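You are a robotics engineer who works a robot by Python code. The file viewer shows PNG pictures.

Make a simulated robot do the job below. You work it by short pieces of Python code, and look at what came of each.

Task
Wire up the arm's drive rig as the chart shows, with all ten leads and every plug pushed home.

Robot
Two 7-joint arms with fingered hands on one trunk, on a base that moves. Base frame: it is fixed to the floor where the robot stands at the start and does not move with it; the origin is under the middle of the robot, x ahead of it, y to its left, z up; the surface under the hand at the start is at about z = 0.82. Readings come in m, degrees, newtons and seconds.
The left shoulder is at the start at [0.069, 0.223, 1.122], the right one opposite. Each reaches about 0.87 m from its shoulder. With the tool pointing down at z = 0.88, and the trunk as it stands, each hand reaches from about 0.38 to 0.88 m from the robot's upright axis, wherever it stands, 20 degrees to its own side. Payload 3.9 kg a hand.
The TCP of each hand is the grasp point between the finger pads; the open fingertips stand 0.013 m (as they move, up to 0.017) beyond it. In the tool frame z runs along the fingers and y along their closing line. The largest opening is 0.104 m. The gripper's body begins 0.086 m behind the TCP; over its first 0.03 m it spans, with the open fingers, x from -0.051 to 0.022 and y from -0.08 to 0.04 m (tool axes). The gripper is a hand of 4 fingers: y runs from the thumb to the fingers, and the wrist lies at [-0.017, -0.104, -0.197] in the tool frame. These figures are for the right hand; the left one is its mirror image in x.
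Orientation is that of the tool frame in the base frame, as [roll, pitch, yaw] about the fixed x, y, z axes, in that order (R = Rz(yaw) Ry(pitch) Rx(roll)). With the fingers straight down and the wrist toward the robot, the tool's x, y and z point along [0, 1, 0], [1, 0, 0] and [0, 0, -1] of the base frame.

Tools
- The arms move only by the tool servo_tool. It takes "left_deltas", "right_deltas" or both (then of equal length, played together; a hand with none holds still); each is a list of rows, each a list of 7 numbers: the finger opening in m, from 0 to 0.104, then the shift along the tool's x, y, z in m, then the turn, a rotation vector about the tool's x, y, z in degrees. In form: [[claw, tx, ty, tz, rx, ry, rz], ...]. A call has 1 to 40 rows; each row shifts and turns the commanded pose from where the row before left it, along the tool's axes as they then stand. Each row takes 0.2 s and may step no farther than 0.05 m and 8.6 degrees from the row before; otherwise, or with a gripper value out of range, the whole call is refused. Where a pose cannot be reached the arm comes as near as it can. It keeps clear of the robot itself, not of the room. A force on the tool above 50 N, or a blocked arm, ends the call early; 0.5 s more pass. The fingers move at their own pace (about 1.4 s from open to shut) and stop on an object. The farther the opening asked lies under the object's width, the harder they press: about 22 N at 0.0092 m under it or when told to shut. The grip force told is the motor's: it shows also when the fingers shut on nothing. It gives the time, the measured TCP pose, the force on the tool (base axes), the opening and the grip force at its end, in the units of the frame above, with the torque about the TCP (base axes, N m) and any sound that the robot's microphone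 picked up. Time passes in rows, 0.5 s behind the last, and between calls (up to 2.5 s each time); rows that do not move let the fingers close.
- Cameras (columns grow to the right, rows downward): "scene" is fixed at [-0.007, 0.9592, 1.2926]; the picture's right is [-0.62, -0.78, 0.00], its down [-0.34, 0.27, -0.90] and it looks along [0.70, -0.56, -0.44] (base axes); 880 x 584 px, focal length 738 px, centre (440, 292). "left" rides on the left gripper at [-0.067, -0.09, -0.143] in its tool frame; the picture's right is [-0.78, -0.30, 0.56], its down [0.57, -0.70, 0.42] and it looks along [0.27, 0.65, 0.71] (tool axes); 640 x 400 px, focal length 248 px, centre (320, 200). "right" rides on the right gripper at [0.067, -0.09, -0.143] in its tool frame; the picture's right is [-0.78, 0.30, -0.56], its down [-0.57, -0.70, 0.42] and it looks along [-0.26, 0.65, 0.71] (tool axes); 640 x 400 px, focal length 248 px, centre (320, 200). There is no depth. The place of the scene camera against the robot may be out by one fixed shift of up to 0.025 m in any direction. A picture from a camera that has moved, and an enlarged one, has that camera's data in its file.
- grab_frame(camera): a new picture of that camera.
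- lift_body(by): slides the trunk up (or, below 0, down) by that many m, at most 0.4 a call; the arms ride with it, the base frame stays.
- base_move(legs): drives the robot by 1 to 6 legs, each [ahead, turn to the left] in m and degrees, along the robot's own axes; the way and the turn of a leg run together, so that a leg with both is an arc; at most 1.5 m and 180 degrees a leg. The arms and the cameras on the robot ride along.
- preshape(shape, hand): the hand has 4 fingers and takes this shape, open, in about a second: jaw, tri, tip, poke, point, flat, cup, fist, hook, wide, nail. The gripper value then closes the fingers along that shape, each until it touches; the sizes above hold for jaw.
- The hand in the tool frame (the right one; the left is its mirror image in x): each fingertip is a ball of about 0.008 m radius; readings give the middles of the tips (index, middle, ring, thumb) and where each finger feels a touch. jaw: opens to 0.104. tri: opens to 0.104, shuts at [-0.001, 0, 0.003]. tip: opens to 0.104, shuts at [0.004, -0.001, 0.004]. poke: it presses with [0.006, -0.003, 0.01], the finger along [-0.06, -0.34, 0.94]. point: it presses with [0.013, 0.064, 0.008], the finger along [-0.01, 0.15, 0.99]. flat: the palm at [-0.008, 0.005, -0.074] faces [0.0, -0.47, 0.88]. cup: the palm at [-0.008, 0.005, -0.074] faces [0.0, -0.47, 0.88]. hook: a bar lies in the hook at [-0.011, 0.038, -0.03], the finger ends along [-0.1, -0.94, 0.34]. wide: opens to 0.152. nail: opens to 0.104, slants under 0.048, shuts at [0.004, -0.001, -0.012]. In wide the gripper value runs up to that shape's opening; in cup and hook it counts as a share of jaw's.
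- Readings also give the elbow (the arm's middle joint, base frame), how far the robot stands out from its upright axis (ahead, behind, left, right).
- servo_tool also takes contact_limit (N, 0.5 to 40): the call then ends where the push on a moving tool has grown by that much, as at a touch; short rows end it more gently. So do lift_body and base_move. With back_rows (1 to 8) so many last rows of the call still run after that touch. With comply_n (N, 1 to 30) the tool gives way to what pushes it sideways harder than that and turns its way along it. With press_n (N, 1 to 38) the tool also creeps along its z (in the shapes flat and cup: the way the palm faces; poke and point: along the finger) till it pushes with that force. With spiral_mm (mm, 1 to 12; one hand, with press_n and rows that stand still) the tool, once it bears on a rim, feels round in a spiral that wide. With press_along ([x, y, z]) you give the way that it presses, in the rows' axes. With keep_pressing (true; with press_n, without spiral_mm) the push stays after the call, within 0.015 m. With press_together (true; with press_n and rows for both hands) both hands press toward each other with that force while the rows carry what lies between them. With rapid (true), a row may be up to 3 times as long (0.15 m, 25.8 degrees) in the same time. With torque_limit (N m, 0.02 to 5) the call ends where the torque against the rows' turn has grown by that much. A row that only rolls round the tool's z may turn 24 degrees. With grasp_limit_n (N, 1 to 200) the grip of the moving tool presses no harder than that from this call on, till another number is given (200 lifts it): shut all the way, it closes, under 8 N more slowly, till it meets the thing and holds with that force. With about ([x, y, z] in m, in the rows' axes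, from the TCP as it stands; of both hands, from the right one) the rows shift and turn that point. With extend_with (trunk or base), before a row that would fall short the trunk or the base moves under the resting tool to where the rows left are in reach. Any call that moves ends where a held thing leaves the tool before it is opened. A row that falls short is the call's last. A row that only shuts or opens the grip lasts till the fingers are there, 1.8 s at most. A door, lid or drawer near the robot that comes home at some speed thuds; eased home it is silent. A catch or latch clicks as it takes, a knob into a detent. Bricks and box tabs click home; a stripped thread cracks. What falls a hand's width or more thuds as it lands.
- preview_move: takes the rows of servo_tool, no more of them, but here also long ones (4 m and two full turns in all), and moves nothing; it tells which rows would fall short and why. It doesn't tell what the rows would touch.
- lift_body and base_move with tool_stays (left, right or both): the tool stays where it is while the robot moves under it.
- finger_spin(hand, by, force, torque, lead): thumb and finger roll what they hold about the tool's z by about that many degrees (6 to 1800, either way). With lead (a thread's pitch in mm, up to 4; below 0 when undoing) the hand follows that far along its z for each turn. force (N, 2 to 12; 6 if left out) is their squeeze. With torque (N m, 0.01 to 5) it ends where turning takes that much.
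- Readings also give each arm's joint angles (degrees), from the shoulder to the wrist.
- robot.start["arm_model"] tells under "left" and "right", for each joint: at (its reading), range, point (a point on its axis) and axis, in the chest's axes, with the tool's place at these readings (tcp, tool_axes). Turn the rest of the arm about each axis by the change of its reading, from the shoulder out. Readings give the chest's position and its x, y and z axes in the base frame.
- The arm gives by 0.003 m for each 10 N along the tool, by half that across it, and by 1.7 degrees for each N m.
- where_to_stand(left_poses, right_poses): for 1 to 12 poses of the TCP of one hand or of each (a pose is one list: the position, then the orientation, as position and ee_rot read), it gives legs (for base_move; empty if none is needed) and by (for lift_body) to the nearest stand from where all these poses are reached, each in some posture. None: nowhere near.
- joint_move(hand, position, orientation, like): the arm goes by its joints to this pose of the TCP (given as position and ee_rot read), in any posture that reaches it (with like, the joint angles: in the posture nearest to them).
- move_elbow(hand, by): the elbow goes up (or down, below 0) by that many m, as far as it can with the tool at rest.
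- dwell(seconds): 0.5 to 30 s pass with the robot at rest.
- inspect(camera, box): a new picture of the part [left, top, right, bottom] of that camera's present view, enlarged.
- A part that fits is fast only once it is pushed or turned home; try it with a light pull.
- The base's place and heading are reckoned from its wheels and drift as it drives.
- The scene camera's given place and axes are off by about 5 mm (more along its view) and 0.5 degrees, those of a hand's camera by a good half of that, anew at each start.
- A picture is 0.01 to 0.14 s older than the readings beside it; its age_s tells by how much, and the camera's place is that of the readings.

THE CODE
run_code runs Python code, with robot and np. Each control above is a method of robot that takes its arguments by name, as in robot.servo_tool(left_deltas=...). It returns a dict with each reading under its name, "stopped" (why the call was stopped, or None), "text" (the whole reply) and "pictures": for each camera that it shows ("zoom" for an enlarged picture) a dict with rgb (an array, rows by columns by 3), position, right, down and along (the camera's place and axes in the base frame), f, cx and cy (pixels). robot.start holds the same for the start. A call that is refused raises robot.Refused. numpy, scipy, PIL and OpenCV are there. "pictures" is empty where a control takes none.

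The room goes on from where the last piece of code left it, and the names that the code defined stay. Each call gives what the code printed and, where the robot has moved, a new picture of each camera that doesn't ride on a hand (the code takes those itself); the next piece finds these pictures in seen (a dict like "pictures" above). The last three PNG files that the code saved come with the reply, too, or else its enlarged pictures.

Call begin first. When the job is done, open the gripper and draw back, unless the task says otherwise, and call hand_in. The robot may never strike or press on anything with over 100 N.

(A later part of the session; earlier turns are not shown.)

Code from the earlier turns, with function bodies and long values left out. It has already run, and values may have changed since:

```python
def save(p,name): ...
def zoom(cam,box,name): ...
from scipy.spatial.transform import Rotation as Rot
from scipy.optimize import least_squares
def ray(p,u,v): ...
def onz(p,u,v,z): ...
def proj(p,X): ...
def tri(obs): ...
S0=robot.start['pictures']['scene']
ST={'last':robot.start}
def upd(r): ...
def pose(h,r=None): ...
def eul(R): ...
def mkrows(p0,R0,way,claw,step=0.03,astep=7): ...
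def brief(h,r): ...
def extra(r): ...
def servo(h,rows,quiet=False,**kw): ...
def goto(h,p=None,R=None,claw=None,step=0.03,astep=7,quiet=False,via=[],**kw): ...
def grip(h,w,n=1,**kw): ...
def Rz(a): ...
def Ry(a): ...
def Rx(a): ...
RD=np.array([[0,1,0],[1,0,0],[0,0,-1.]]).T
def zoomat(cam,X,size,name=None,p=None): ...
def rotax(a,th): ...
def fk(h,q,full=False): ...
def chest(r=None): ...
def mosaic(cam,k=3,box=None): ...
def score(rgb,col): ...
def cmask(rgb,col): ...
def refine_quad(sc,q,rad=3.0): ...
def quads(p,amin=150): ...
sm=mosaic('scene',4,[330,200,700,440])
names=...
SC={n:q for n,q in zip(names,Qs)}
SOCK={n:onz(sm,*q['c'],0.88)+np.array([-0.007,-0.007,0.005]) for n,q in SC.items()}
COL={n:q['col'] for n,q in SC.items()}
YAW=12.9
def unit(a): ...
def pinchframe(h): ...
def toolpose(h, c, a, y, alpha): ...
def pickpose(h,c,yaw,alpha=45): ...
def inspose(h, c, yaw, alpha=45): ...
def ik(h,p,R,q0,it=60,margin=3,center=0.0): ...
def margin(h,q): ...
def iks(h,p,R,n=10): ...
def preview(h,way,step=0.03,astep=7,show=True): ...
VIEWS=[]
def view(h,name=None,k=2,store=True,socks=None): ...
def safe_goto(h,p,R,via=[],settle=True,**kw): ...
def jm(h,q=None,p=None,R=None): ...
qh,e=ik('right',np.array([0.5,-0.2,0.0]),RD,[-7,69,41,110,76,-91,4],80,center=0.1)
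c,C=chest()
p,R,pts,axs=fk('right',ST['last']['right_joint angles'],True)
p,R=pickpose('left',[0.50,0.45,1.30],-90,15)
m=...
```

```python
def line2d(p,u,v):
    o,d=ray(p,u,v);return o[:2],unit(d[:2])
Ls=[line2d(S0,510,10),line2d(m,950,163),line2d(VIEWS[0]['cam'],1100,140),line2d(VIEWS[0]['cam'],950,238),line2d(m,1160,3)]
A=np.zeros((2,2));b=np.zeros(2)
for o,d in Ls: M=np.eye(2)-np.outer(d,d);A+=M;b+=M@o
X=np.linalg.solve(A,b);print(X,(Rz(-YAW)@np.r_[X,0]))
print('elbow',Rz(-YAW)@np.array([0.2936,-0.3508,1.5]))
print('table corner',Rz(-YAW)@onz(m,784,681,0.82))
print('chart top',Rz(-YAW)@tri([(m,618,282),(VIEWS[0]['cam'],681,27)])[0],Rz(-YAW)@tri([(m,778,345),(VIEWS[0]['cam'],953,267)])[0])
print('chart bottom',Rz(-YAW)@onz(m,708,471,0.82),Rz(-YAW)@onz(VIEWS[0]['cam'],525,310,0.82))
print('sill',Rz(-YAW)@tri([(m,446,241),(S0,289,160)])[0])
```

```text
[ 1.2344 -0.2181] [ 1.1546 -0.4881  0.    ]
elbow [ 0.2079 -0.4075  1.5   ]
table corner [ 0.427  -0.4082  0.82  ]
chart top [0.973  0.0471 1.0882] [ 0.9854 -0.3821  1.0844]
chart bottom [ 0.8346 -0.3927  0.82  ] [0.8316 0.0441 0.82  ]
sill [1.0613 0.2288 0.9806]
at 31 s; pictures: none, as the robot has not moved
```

```python
safe_goto('left',np.array([0.42,0.45,1.30]),RD)
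r=upd(robot.base_move(legs=[[0,43]]));print(r['text'])
save(robot.grab_frame(camera='right')['pictures']['right'],'a.png')
save(robot.grab_frame(camera='left')['pictures']['left'],'b.png')
```

```text
left err mm [ 0.8 -1.9  0.5] deg 0.14 q [-10.8, 73.1, 49.3, 127.6, 83.3, -96.6, 22.0] F [-0.12, 0.21, -0.24] w 0.0198 None
t: 37.5
left_position: [-0.0019, 0.6119, 1.3021]
left_ee_rot: [180.0, -0.2, 133.3]
left_ft_force: [0.1, -0.8, -0.5]
left_torque: [0.03, 0.02, 0.01]
left_grip_width: 0.0198
left_grasp_force: 0.0
left_shape: tip
left_fingertips: [[-0.0073, 0.0174, 0.0043], [0.0108, -0.0033, -0.0457], [0.0299, -0.0064, -0.0537], [-0.0005, -0.0177, 0.0029]]
left_joint angles: [-10.7, 73.1, 49.2, 127.5, 83.3, -96.7, 22.0]
left_elbow: [-0.3041, 0.41, 1.2622]
right_position: [0.282, 0.4162, 1.4968]
right_ee_rot: [-27.7, -20.4, 3.4]
right_ft_force: [0.4, 0.4, 0.4]
right_torque: [-0.03, -0.02, -0.01]
right_grip_width: 0.0191
right_grasp_force: 0.1
right_shape: tip
right_fingertips: [[0.0072, 0.0153, 0.0042], [-0.0109, -0.0029, -0.0465], [-0.0304, -0.0071, -0.0544], [-0.0001, -0.018, 0.0013]]
right_joint angles: [119.3, 60.1, -111.6, 116.6, -56.4, -49.6, -30.1]
right_elbow: [0.4554, -0.0542, 1.5014]
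trunk travel left (down, up): [-0.775, 0.165]
robot x, y, heading: [0.0014, 0.0014, 43.4]
stands out: [0.532, 0.243, 0.574, 0.429]
chest position: [0.0009, -0.0001, 1.3217]
chest axes: [[0.7267, 0.6869, -0.0003], [-0.6869, 0.7267, 0.0005], [0.0006, -0.0001, 1.0]]
stops so far: 1
at 38 s; pictures: scene, a.png, b.png
```

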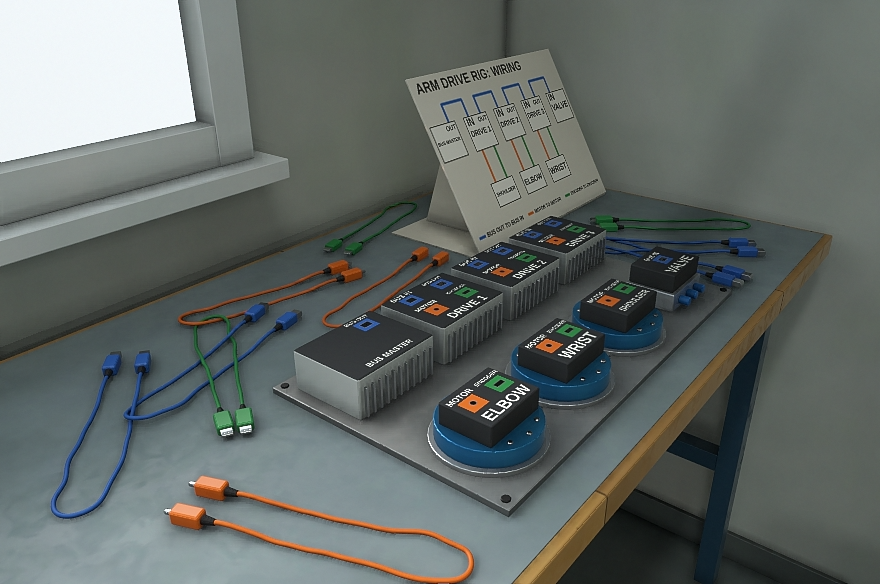

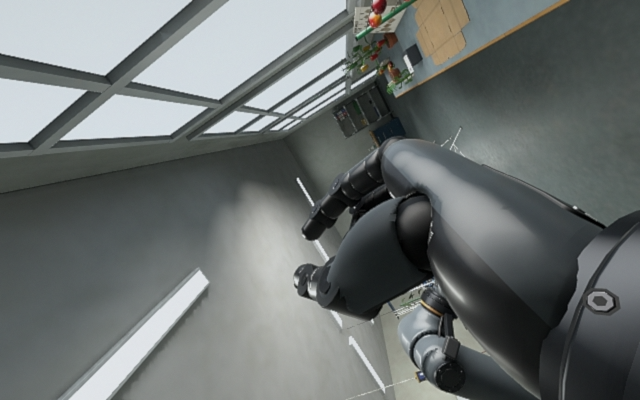

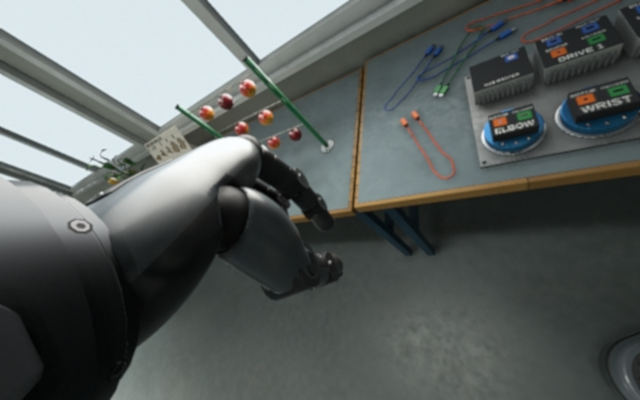

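```python
pl=robot.grab_frame(camera='left')['pictures']['left']
print('pole foot',Rz(-YAW)@onz(pl,327,146,0.82),'seam',Rz(-YAW)@onz(pl,354,208,0.82),Rz(-YAW)@onz(pl,363,64,0.82))
o,d=ray(pl,247,60);F=onz(pl,327,146,0.82);t=np.linalg.norm(F[:2]-o[:2])/np.linalg.norm(d[:2]);print('pole top',o+t*d)
print('legs',Rz(-YAW)@onz(pl,432,253,0.0),Rz(-YAW)@onz(pl,408,253,0.0))
r=upd(robot.base_move(legs=[[0,59.5],[0.24,0],[0,-90]]));print(r['robot x, y, heading'],r['stopped'],extra(r))
print(qh)
```

```text
pole foot [0.7023 0.9891 0.82  ] seam [0.413  0.8447 0.82  ] [1.1047 0.8604 0.82  ]
pole top [0.4645 1.1203 1.2317]
legs [0.493  0.7946 0.    ] [0.4959 0.9249 0.    ]
[-0.0517, 0.2321, 11.6] None {'stops so far': 1}
[ 68.9262  89.5178 -36.6352 134.1428  83.9908 -86.1866  63.885 ]
at 46 s; pictures: scene
```

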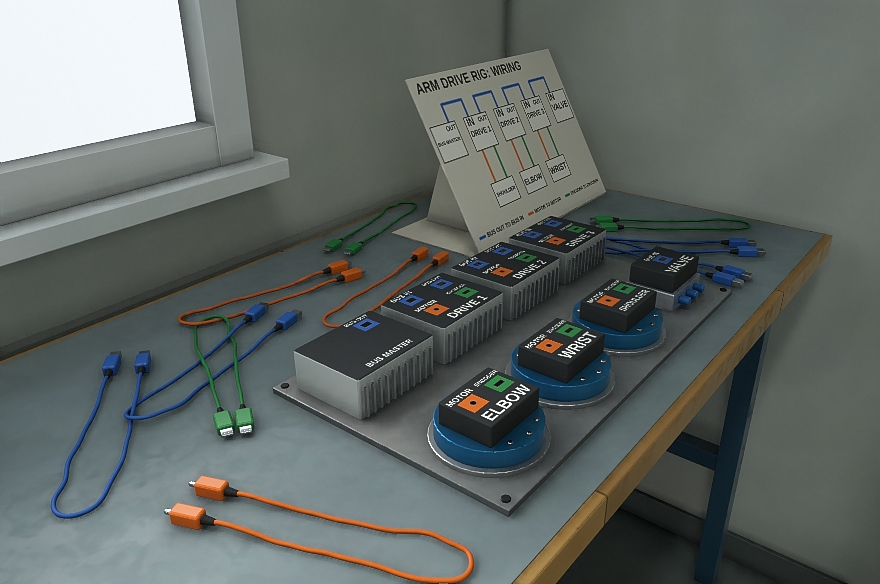

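```python
TF={'R':Rz(-YAW),'t':np.zeros(3)}
def poseB(h,r=None):
    r=r or ST['last']
    return np.array(r[h+'_position'],float),Rot.from_euler('xyz',r[h+'_ee_rot'],degrees=True).as_matrix()
def pose(h,r=None):
    p,R=poseB(h,r);return TF['R']@p+TF['t'],TF['R']@R
def chest(r=None):
    r=r or ST['last']; return TF['R']@np.array(r['chest position'])+TF['t'],TF['R']@np.array(r['chest axes']).T
def force(h,r=None):
    r=r or ST['last']; return TF['R']@np.array(r.get(h+'_mean force',r[h+'_ft_force']))
def brief(h,r):
    ex={k:v for k,v in extra(r).items() if 'mean force' not in k and 'joints allow' not in k and k!='stops so far'}
    print(h,'p',pose(h,r)[0],'F',force(h,r).round(1),'w',r[h+'_grip_width'],'g',r[h+'_grasp_force'],'stop',r['stopped'],ex)
def jm(h,q=None,p=None,R=None):
    if p is None:
        c,C=chest();p,R=fk(h,q);p=C@p+c;R=C@R
    kw={} if q is None else dict(like=[float(x) for x in q])
    r=upd(robot.joint_move(hand=h,position=[float(x) for x in TF['R'].T@(p-TF['t'])],orientation=[float(x) for x in eul(TF['R'].T@R)],**kw))
    brief(h,r);print(r[h+'_joint angles']);return r
def armpts(h,q=None):
    c,C=chest();return fk(h,ST['last'][h+'_joint angles'] if q is None else q,True)[2]@C.T+c
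SOCK={n:Rz(-YAW)@X for n,X in SOCK.items()}
qh,e=ik('right',np.array([0.55,-0.22,-0.05]),RD,[20,60,0,115,80,-90,30],80);print(qh,e)
q0=np.array(ST['last']['right_joint angles'])
c,C=chest()
for t in np.linspace(0,1,6):
    q=q0+(qh-q0)*t;print(armpts('right',q)[3],C@fk('right',q)[0]+c)
print('left',pose('left')[0],armpts('left')[5])
```

```text
[ 46.4751  66.8103 -20.1029 126.4701  62.3665 -97.0799  53.8046] 0.00016039551333031415
[ 0.2841 -0.1229  1.5012] [0.4891 0.3346 1.497 ]
[ 0.2997 -0.1423  1.4529] [0.5553 0.2588 1.5373]
[ 0.3018 -0.1637  1.4041] [0.6143 0.1629 1.5026]
[ 0.2906 -0.186   1.3575] [0.6331 0.0826 1.4207]
[ 0.267 -0.208  1.316] [0.6051 0.0315 1.3337]
[ 0.2324 -0.2284  1.282 ] [0.5423 0.0039 1.2716]
left [0.4271 0.6736 1.3016] [0.3226 0.6915 1.4967]
at 46 s; pictures: none, as the robot has not moved
```

```python
r=jm('right',qh)
def camrig(p):
    p=dict(p)
    p['position']=TF['R']@np.array(p['position'])+TF['t']
    for k in ('right','down','along'): p[k]=TF['R']@np.array(p[k])
    return p
def view(h,name=None,k=2,store=True):
    m=camrig(mosaic(h,k))
    Q=quads(m);obs={}
    for q in Q:
        X=onz(m,*q['c'],SOCK['V_in'][2])
        n=min((n for n in SOCK if COL[n]==q['col']),key=lambda n:np.linalg.norm(SOCK[n]-X))
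        if np.linalg.norm(SOCK[n]-X)<0.028: obs[n]=q
    v=dict(h=h,cam={k_:m[k_] for k_ in m if k_!='rgb'},obs=obs,pose=pose(h),q=ST['last'][h+'_joint angles'])
    if store: VIEWS.append(v)
    if name: save(m,name)
    print(h,'sees',len(obs),'mean off',np.mean([onz(m,*q['c'],SOCK[n][2])-SOCK[n] for n,q in obs.items()],0) if obs else None)
    return v,m
OLDV=VIEWS;VIEWS=[]
if not r['stopped']:
    r=upd(robot.lift_body(by=-0.15));upd(robot.dwell(seconds=0.5))
    view('right','a.png');view('left','b.png')
```

```text
right p [0.5413 0.0037 1.2712] F [ 0.1  0.9 -0.5] w 0.0191 g 0.1 stop None {}
[45.9, 67.5, -19.7, 127.1, 62.8, -96.4, 54.0]
right sees 16 mean off [-0.0084  0.0019  0.    ]
left sees 8 mean off [-0.002   0.0042  0.    ]
at 52 s; pictures: scene, a.png, b.png
```

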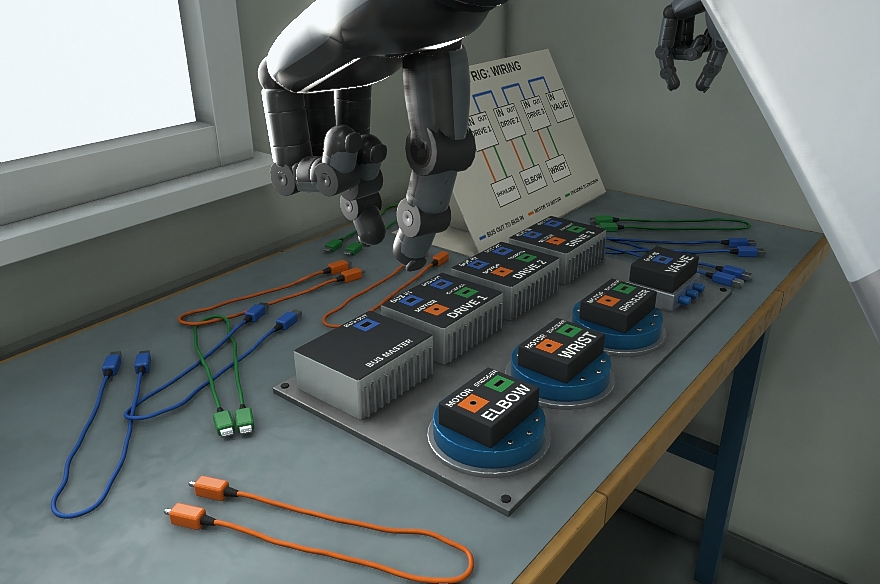

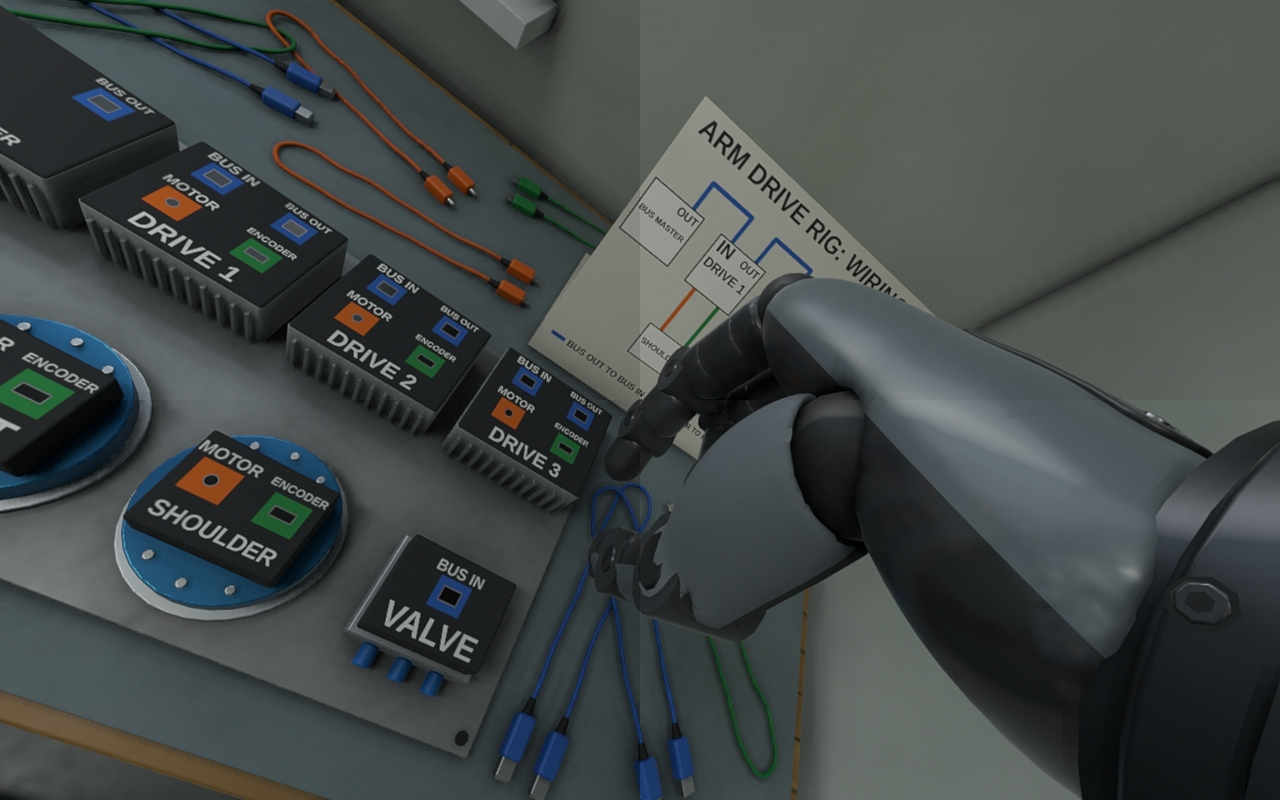

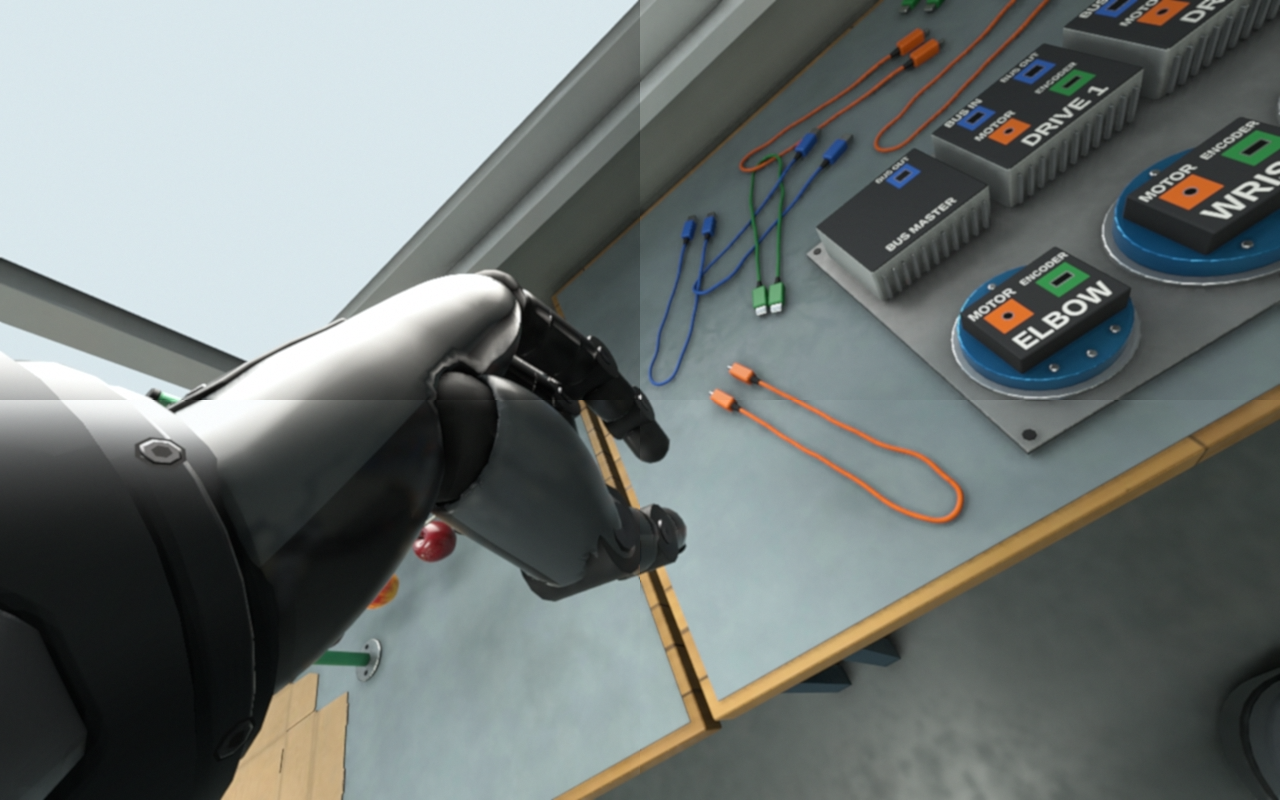

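```python
HANDPTS=[('palm',(-0.012,0.0,-0.10),0.042),('flange',(-0.017,-0.06,-0.14),0.04),('cam',(0.067,-0.09,-0.143),0.022),('knuck',(-0.035,0.035,-0.04),0.013),('ring',(-0.033,0.003,-0.038),0.012),('mcp',(0.012,0.035,-0.09),0.015),('thumb',(0,-0.035,-0.05),0.016)]
def boxd(X,lo,hi):
    d=np.maximum(np.maximum(np.array(lo)-X,X-np.array(hi)),0);return np.linalg.norm(d)
def segd(X,a,b):
    a=np.array(a,float);b=np.array(b,float);t=np.clip((X-a)@(b-a)/((b-a)@(b-a)),0,1);return np.linalg.norm(X-a-t*(b-a))
def envd(X):
    y=np.clip(X[1],-0.395,0.05)
    return {'wallR':X[1]+0.48,'wallB':1.15-X[0],'table':boxd(X,(0.41,-0.41,0.0),(1.15,2,0.82)),
     'drives':boxd(X,(0.655,-0.065,0.8),(0.765,0.49,0.886)),'motors':boxd(X,(0.495,-0.04,0.8),(0.585,0.48,0.886)),
     'chart':min(segd(X,(0.828,y,0.82),(0.98,y,1.09)),boxd(X,(0.9,-0.395,0.8),(1.0,0.05,0.92))),'sill':boxd(X,(1.055,0.22,0.93),(1.2,3,0.99)),
     'pole':boxd(X,(0.66,0.97,0.8),(0.74,1.6,1.25))}
def spheres(h,q):
    c,C=chest();p,R,pts,_=fk(h,q,True);p=C@p+c;R=C@R;pts=pts@C.T+c
    s=np.array([1 if h=='right' else -1,1,1])
    out=[(n,p+R@(np.array(x)*s),r) for n,x,r in HANDPTS]
    out+=[('elbow',pts[3],0.08),('upper',(pts[3]+pts[1])/2,0.07),('wrist',pts[5],0.062)]+[('fore',pts[4]+(pts[5]-pts[4])*t,0.06) for t in (0,0.33,0.66)]
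    return out
def simpath(h,way,q=None):
    c,C=chest();p0,R0=pose(h);q=np.array(ST['last'][h+'_joint angles']) if q is None else q
    rows=mkrows(p0,R0,way,0,0.04,12);qs=[]
    for r in rows:
        p0=p0+R0@np.array(r[1:4]);R0=R0@Rot.from_rotvec(r[4:],degrees=True).as_matrix()
        q,e=ik(h,C.T@(p0-c),C.T@R0,q,20,margin=1);qs.append((q,e))
    return qs
def clear(h,way):
    qs=simpath(h,way);o='left' if h=='right' else 'right';osp=spheres(o,ST['last'][o+'_joint angles'])
    best=(9,)
    for i,(q,e) in enumerate(qs):
        for n,X,r in spheres(h,q):
            pad=0.03 if n in('elbow','upper') else 0.015 if n=='fore' else 0
            for k,d in envd(X).items():
                if d-r-pad<best[0]: best=(round(d-r-pad,3),n,k,i,len(qs))
            for n2,X2,r2 in osp:
                d=np.linalg.norm(X-X2)-r-r2
                if d<best[0]: best=(round(d,3),n,'other '+n2,i,len(qs))
    return best,qs[-1]
def safe_goto(h,p,R,via=[],settle=True,minclr=0.005,show=True,**kw):
    p=np.array(p,float);way=list(via)+[(p,R)]
    r=preview(h,way,show=False)
    if not r['text'].startswith('every row is in reach'):
        print('NOT REACHED:',r['text'].split('\n')[0]);return None
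    b,(q,e)=clear(h,way)
    if b[0]<minclr: print('TOO CLOSE',b);return None
    r=goto(h,p,R,via=via,quiet=True,**kw);st=r['stopped']
    if st or any('leant' in k for k in r): print('!!!',st,extra(r))
    if settle and not st: r=upd(robot.dwell(seconds=0.5))
    pp,RR=pose(h)
    if show: print(h,'err',((pp-p)*1000).round(1),round(np.degrees(Rot.from_matrix(RR@R.T).magnitude()),2),'q',np.round(r[h+'_joint angles']).astype(int),'F',force(h).round(1),'w',r[h+'_grip_width'],'clr',b[:3])
    return r
for p,R in [pickpose('right',SOCK['S_mot']+[0.08,-0.1,0.09],90,55),
            pickpose('right',SOCK['S_mot']+[0.05,0,0.13],100,85),
            inspose('right',SOCK['S_mot']+[0.04,0,0.12],15,10),
            inspose('right',SOCK['D2_mot']+[-0.03,0,0.12],10,30),
            inspose('right',SOCK['D2_mot']+[0,0,0.06],0),
            inspose('right',SOCK['D3_mot']+[0,0,0.05],0)]:
    if safe_goto('right',p,R): v,m=view('right','a.png')
```

```text
right err [0.7 0.6 1.4] 0.32 q [ 29  50 -22 111  53 -68  67] F [0.2 0.1 0.2] w 0.0191 clr (np.float64(0.085), 'knuck', 'drives')
right sees 11 mean off [-0.0069  0.0002  0.    ]
right err [ 0.6 -2.6 -1.3] 0.4 q [ 52  43 -44 114  39 -92  68] F [ 0.3 -0.4 -0. ] w 0.0191 clr (np.float64(0.111), 'knuck', 'drives')
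right sees 11 mean off [-0.0085  0.002   0.    ]
right err [-1.2  1.4  1.3] 0.14 q [ 56  48 -37 100  94 -75 -42] F [-0.1  0.1  0.1] w 0.0191 clr (np.float64(0.154), 'ring', 'motors')
right sees 8 mean off [-0.0057 -0.0051  0.    ]
right err [ 1.5  2.  -1.6] 0.43 q [ 54  44 -38  97  78 -58 -48] F [ 0.1 -0.   0.1] w 0.0191 clr (np.float64(0.147), 'thumb', 'drives')
right sees 13 mean off [-0.0089 -0.0065  0.    ]
right err [-1.1 -2.3 -0.6] 0.46 q [ 42  41 -42 100  48 -38 -38] F [-0.2 -0.2 -0.3] w 0.0191 clr (np.float64(0.077), 'thumb', 'drives')
right sees 9 mean off [-0.0149 -0.0088  0.    ]
right err [-2.  -0.3 -1. ] 0.69 q [ 36  58 -36 100  76 -32 -60] F [ 0.5  0.2 -0.4] w 0.0191 clr (np.float64(0.068), 'thumb', 'drives')
right sees 9 mean off [-0.0157 -0.0098  0.    ]
at 66 s; pictures: scene, a.png
```

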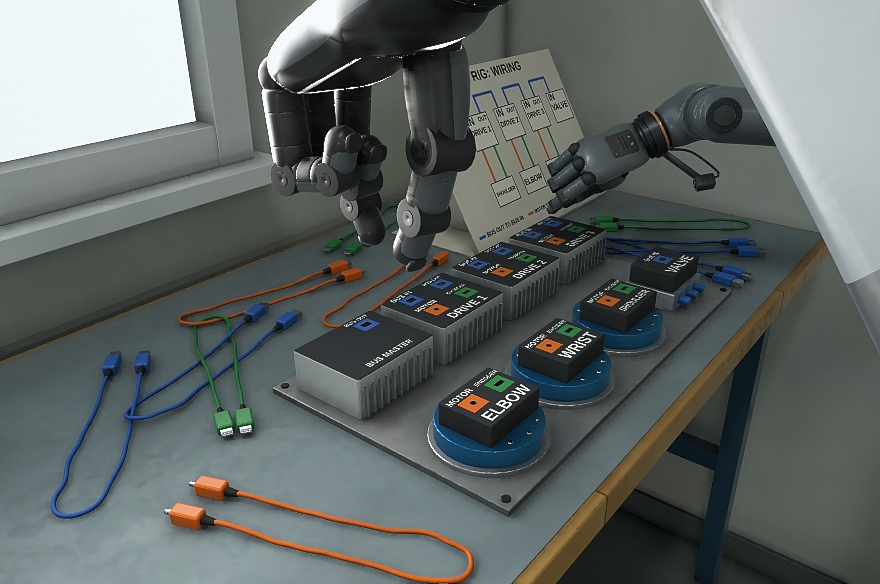

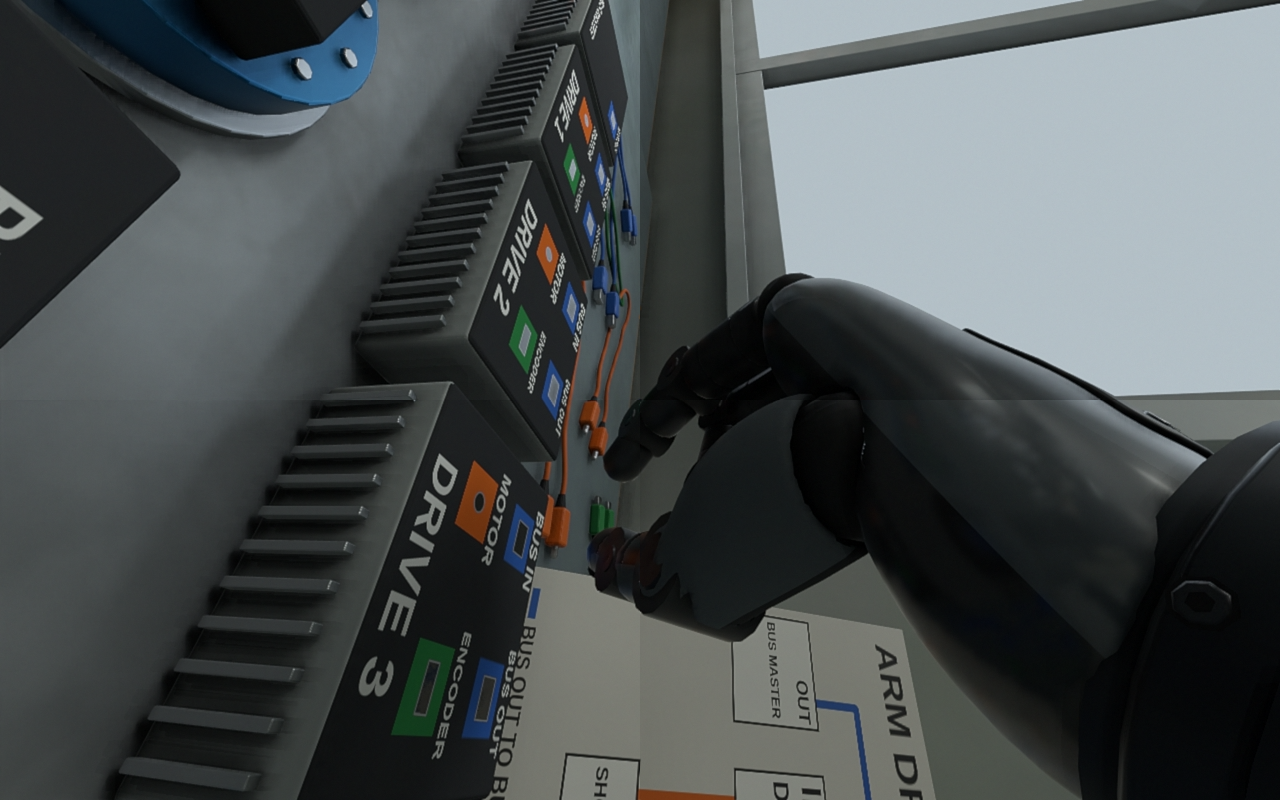

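```python
def park(h):
    c,C=chest();s=1 if h=='left' else -1
    p,R=inspose(h,c+C@np.array([0.55,s*0.25,0]),np.degrees(np.arctan2(C[1,0],C[0,0]))-s*20,20);p[2]=1.08
    p0,R0=pose(h);via=[(np.r_[p0[:2],max(p0[2],min(1.0,p0[2]+0.08))],R0)]
    return safe_goto(h,p,R,via=via)
park('right')
for p,R in [pickpose('left',SOCK['E_mot']+[0.08,0.1,0.09],-90,55),
            pickpose('left',SOCK['W_mot']+[0.05,0.05,0.13],-100,85),
            inspose('left',SOCK['W_mot']+[0.04,0.05,0.12],-15,10),
            inspose('left',SOCK['D1_mot']+[-0.03,0.05,0.12],-10,30),
            inspose('left',SOCK['D1_mot']+[0,0,0.06],0),
            inspose('left',SOCK['M_out']+[0,0,0.07],0)]:
    if safe_goto('left',p,R): v,m=view('left','a.png')
```

```text
right err [1.6 0.9 1. ] 0.11 q [ 41  78 -17 105 121 -77 -67] F [-0.1 -0.2  0.1] w 0.0191 clr (np.float64(0.096), 'thumb', 'drives')
left err [-0.8  2.5 -2. ] 0.35 q [ 18  64  -8 104  73 -62  49] F [ 0.1  0.1 -0. ] w 0.0198 clr (np.float64(0.141), 'knuck', 'drives')
left sees 11 mean off [-0.0006  0.0076  0.    ]
left err [-2.  -1.1 -0.2] 0.37 q [ 48  54 -40 120  44 -89  67] F [ 0.1  0.  -0.1] w 0.0198 clr (np.float64(0.12), 'knuck', 'drives')
left sees 14 mean off [-0.0012  0.0029  0.    ]
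left err [1.4 1.7 0.4] 0.44 q [ 50  56 -31 102  98 -76 -46] F [-0.4 -0.1  0. ] w 0.0198 clr (np.float64(0.154), 'thumb', 'motors')
left sees 11 mean off [-0.0056 -0.0001  0.    ]
left err [ 0.9 -2.3 -0.4] 0.53 q [ 46  54 -30  99  87 -59 -56] F [ 0.2  0.3 -0.3] w 0.0198 clr (np.float64(0.147), 'thumb', 'drives')
left sees 16 mean off [-0.0057  0.0026  0.    ]
left err [0.5 2.9 2. ] 0.38 q [ 37  44 -38 103  49 -38 -39] F [-0.3 -0.1  0.1] w 0.0198 clr (np.float64(0.077), 'thumb', 'drives')
left sees 9 mean off [-0.0099  0.0002  0.    ]
left err [ 0.3 -3.  -3. ] 0.47 q [ 41  51 -36  94  71 -36 -57] F [-0.7  0.1 -0.1] w 0.0199 clr (np.float64(0.082), 'thumb', 'drives')
left sees 9 mean off [-0.0087  0.0069  0.    ]
at 84 s; pictures: scene, a.png
```

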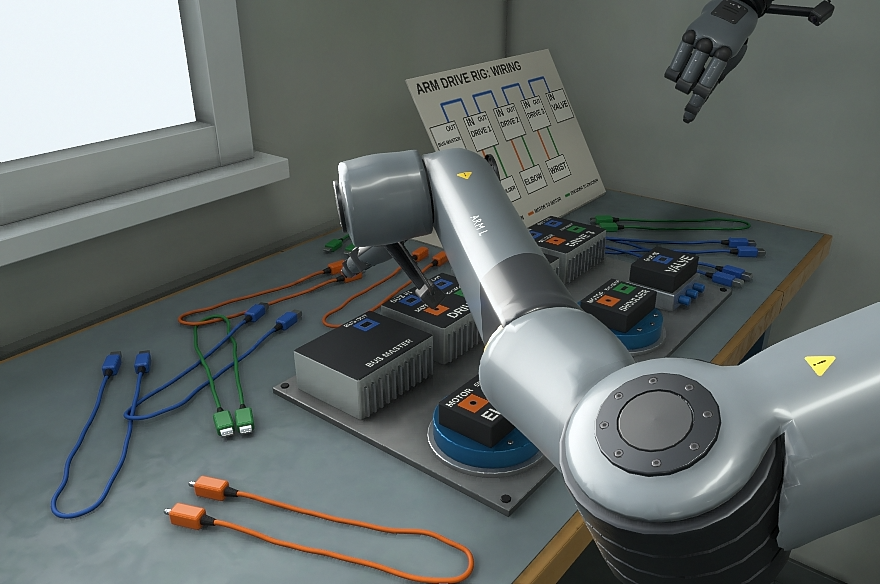

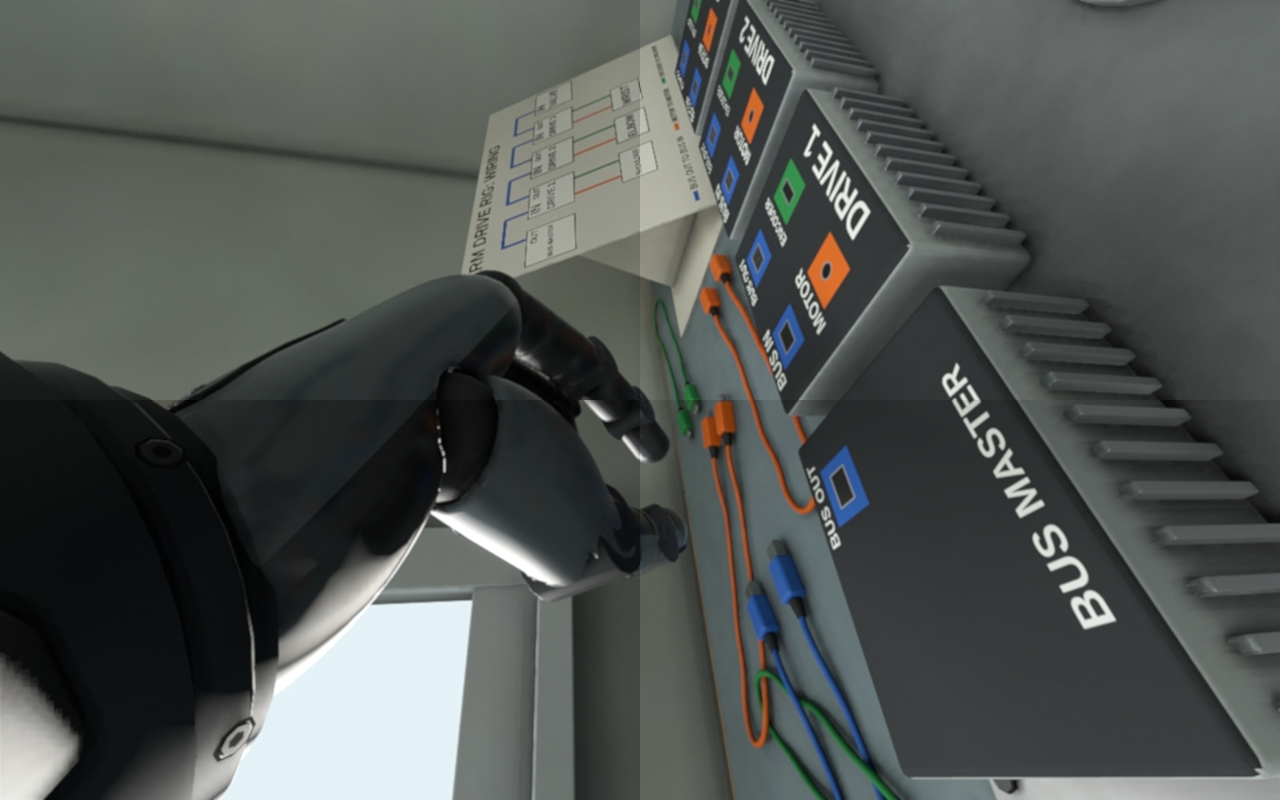

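```python
def camM(p): 
    M=np.array([p['right'],p['down'],p['along']],float).T
    U,_,Vt=np.linalg.svd(M);return U@Vt
def corr(p,x):
    M=camM(p);q=dict(p);q['position']=np.array(p['position'])+M@x[:3];M=M@Rot.from_rotvec(x[3:6]).as_matrix()
    q['right'],q['down'],q['along']=M.T;return q
smr=camrig({k:v for k,v in sm.items() if k!='rgb'})
def unpack(x):
    return dict(right=x[0:6],left=x[6:12],scene=x[12:18]),{n:np.r_[x[19+2*i:21+2*i],x[18]] for i,n in enumerate(names)},x[59:].reshape(-1,6)
def resid(x):
    cc,S,pv=unpack(x);out=[]
    for v,d in zip(VIEWS,pv):
        p=corr(corr(v['cam'],cc[v['h']]),d)
        out.append(((proj(p,np.array([S[n] for n in v['obs']]))-np.array([q['c'] for q in v['obs'].values()]))/0.2).ravel())
        out.append(d[:3]/0.0004);out.append(d[3:]/0.0012)
    p=corr(smr,cc['scene']);out.append(((proj(p,np.array([S[n] for n in names]))-np.array([SC[n]['c'] for n in names]))/0.2).ravel())
    for h in ('left','right'): out+= [cc[h][:3]/0.004,cc[h][3:]/0.007]
    return np.concatenate(out)
x0=np.r_[np.zeros(18),0.885,np.concatenate([SOCK[n][:2] for n in names]),np.zeros(6*len(VIEWS))]
sol=least_squares(resid,x0,loss='soft_l1',x_scale=0.001)
cc,S,pv=unpack(sol.x)
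print('rms',np.sqrt(np.mean(resid(sol.x)**2)))
for k in cc: print(k,cc[k][:3]*1000,np.degrees(cc[k][3:]))
for n in names: print(n,S[n])
print((pv[:,:3]*1000).round(2),np.degrees(pv[:,3:]).round(2))
```

```text
rms 1.1993534657349265
right [ 2.5684 -1.1767  6.236 ] [-0.1005 -0.3663  0.1508]
left [-0.0151  2.8369 -4.4404] [-0.2234  0.1542  0.0051]
scene [26.0575  6.235   0.1221] [ 0.2617 -0.8793  0.0019]
M_out [0.7327 0.3955 0.8798]
D1_in [0.7337 0.3153 0.8798]
D1_mot [0.6937 0.3147 0.8798]
D1_out [0.7345 0.2554 0.8798]
D1_enc [0.6945 0.2548 0.8798]
E_mot [0.5398 0.4448 0.8798]
D2_in [0.7356 0.1752 0.8798]
E_enc [0.5404 0.4008 0.8798]
D2_mot [0.6956 0.1747 0.8798]
D2_out [0.7365 0.1152 0.8798]
D2_enc [0.6964 0.1147 0.8798]
D3_in [0.7375 0.0351 0.8798]
W_mot [0.5417 0.3047 0.8798]
D3_out [ 0.7385 -0.0247  0.8798]
D3_mot [0.6976 0.0345 0.8798]
W_enc [0.5422 0.2607 0.8798]
D3_enc [ 0.6984 -0.0254  0.8798]
S_mot [0.5435 0.1646 0.8798]
S_enc [0.5441 0.1205 0.8798]
V_in [0.5457 0.0025 0.8798]
[[ 0.34 -0.21  0.21]
 [ 0.28 -0.17 -0.15]
 [-0.01  0.56 -0.26]
 [-0.39 -0.19  0.53]
 [-0.4  -0.19  0.95]
 [-0.27  0.31  0.08]
 [ 0.22 -0.06 -0.65]
 [ 0.86 -0.   -0.83]
 [-0.79  0.08 -0.18]
 [ 0.06 -0.64  0.01]
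 [ 0.61 -0.44  0.16]
 [-0.27  0.38  0.05]
 [ 0.63  1.69  0.02]
 [-1.12  0.07  0.04]] [[ 0.08  0.04  0.05]
 [-0.03  0.04 -0.03]
 [-0.03  0.02  0.  ]
 [ 0.   -0.01 -0.04]
 [-0.04 -0.01  0.04]
 [-0.08  0.03  0.03]
 [ 0.02 -0.03 -0.08]
 [ 0.04 -0.04 -0.01]
 [-0.01 -0.03 -0.01]
 [ 0.01 -0.03 -0.04]
 [-0.01 -0.02 -0.02]
 [ 0.08 -0.    0.07]
 [-0.08  0.02 -0.03]
 [ 0.03  0.04  0.2 ]]
at 84 s; pictures: none, as the robot has not moved
```

```python
d=S['M_out']-S['D3_out'];ang=np.degrees(np.arctan2(-d[0],d[1]));print(ang)
Rr=Rz(-ang);tt=np.array([0.7375,-0.027,0.88])-Rr@S['D3_out']
for n in names: print(n,((Rr@S[n]+tt)*1000).round(1),end='; ')
TF={'R':Rr@TF['R'],'t':Rr@TF['t']+tt}
SOCK={}
for i,v0 in zip((1,2,3),(0.283,0.143,0.003)):
    SOCK[f'D{i}_in']=np.array([0.7375,v0+0.03,0.88]);SOCK[f'D{i}_out']=np.array([0.7375,v0-0.03,0.88])
    SOCK[f'D{i}_mot']=np.array([0.6975,v0+0.03,0.88]);SOCK[f'D{i}_enc']=np.array([0.6975,v0-0.03,0.88])
SOCK['M_out']=np.array([0.7375,0.393,0.88])
for k,v0 in zip('EWS',(0.423,0.283,0.143)):
    SOCK[k+'_mot']=np.array([0.5455,v0+0.022,0.88]);SOCK[k+'_enc']=np.array([0.5455,v0-0.022,0.88])
SOCK['V_in']=np.array([0.5455,0.003,0.88])
print();print(max(np.linalg.norm(Rr@S[n]+tt-SOCK[n]) for n in names))
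s0=corr(smr,cc['scene']);s0['position']=Rr@s0['position']+tt
for k in ('right','down','along'): s0[k]=Rr@s0[k]
f=lambda x:(proj(corr(s0,x),np.array([SOCK[n] for n in names]))-np.array([SC[n]['c'] for n in names])).ravel()
so=least_squares(f,np.zeros(6),x_scale=0.001);print(so.x,np.abs(so.fun).max())
SCAM={k:corr(s0,so.x)[k] for k in ('position','right','down','along')};print(SCAM)
CC={h:cc[h].copy() for h in ('left','right')}
def fix(p,cam):
    if cam=='scene': q=dict(p);q.update(SCAM)
    else: q=corr(camrig(p),CC[cam])
    q['cam']=cam;return q
SFULL=fix(S0,'scene')
def frame(cam,name=None):
    p=fix(robot.grab_frame(camera=cam)['pictures'][cam],cam)
    if name: save(p,name)
    return p
def zoomat(cam,X,size,name=None,p=None):
    p=p or (SFULL if cam=='scene' else frame(cam))
    u,v=proj(p,X); H,W=p['rgb'].shape[:2]
    w=size/2;hh=w*H/W
    u=min(max(u,w),W-w);v=min(max(v,hh),H-hh)
    q=fix(robot.inspect(camera=cam,box=[int(round(u-w)),int(round(v-hh)),int(round(u+w)),int(round(v+hh))])['pictures']['zoom'],cam)
    if name: save(q,name)
    return q
p,R=pickpose('left',[0.70,0.66,0.90],0,80)
safe_goto('left',p,R,via=[(pose('left')[0]+[0,0.05,0.08],pose('left')[1])])
za=zoomat('left',[0.71,0.665,0.826],140,'a.png');zb=zoomat('scene',[0.71,0.665,0.826],147,'b.png')
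```

```text
0.7925743080952902
M_out [737.5 393.2 880. ]; D1_in [737.4 313.1 880. ]; D1_mot [697.4 313.  880. ]; D1_out [737.4 253.1 880. ]; D1_enc [697.4 253.1 880. ]; E_mot [545.3 445.2 880. ]; D2_in [737.4 172.9 880. ]; E_enc [545.3 401.2 880. ]; D2_mot [697.4 172.9 880. ]; D2_out [737.4 113.  880. ]; D2_enc [697.4 113.  880. ]; D3_in [737.4  32.8 880. ]; W_mot [545.3 305.1 880. ]; D3_out [737.5 -27.  880. ]; D3_mot [697.5  32.7 880. ]; W_enc [545.2 261.1 880. ]; D3_enc [697.4 -27.2 880. ]; S_mot [545.2 165.  880. ]; S_enc [545.2 120.9 880. ]; V_in [545.2   2.9 880. ]; 
0.0003650617016268836
[-0.      0.0001  0.0011  0.0002  0.     -0.0001] 0.37465802064002673
{'position': array([0.1981, 0.9269, 1.2866]), 'right': array([-0.7812, -0.6242, -0.0067]), 'down': array([-0.2674,  0.3442, -0.9   ]), 'along': array([ 0.5641, -0.7013, -0.4358])}
NOT REACHED: left hand would fall short: row 16, 17, 18, 20, 21, 22, 23, 24, 25, 26, 27, 28, 29, 30 (row 16: the arm is stretched; short by 0.005 m and 3.0 degrees; another posture of the arm reaches the last pose; with extend_with the robot looks for a place from which the rows are in reach)
at 84 s; pictures: scene, a.png, b.png
```

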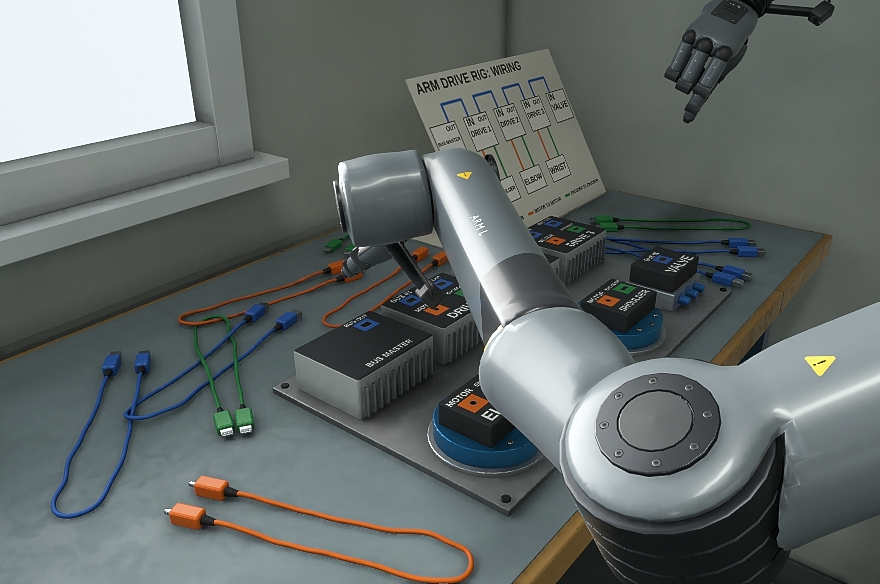

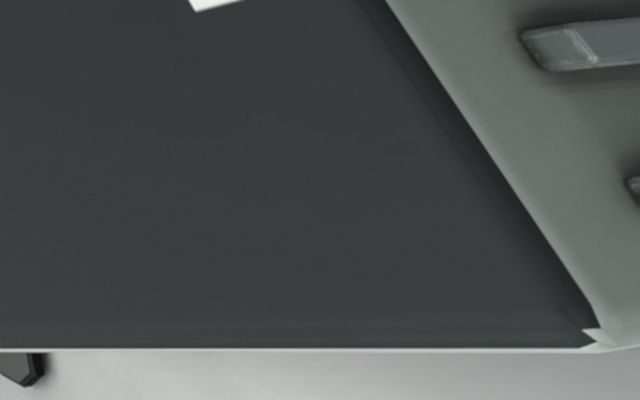

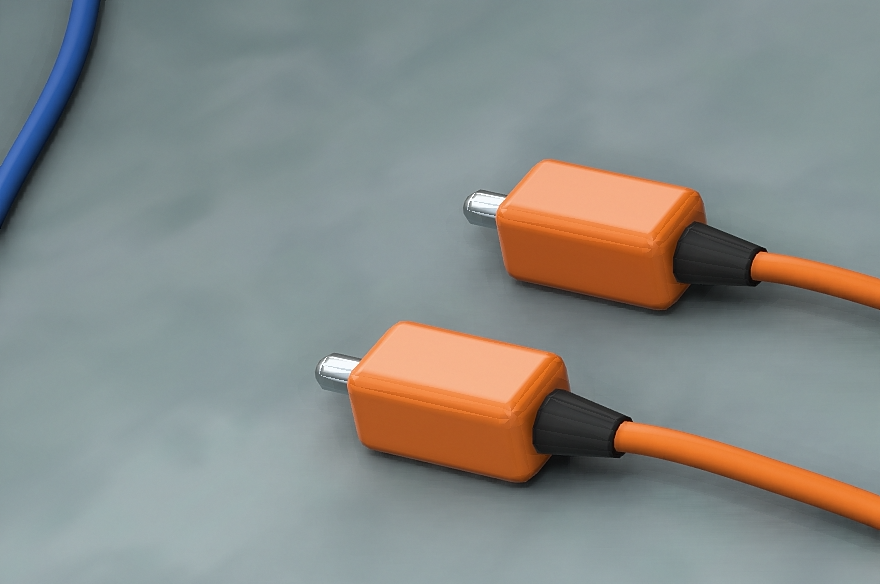

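```python
for n in SOCK:
    if n[0] in 'EWSV': SOCK[n][0]=0.5453
p,R=pickpose('left',[0.72,0.68,0.91],-90,80)
safe_goto('left',p,R,via=[(pose('left')[0]+[0,0.05,0.06],pose('left')[1])])
za=zoomat('left',[0.71,0.665,0.826],140,'a.png');zb=zoomat('left',[0.78,0.58,0.826],107,'b.png');frame('left','c.png')
```

```text
left err [-3.   0.1  1.6] 0.34 q [ 37  57 -21  72  55 -62  28] F [-0.2  0.1 -0.4] w 0.0199 clr (np.float64(0.112), 'knuck', 'table')
at 88 s; pictures: scene, a.png, b.png, c.png
```

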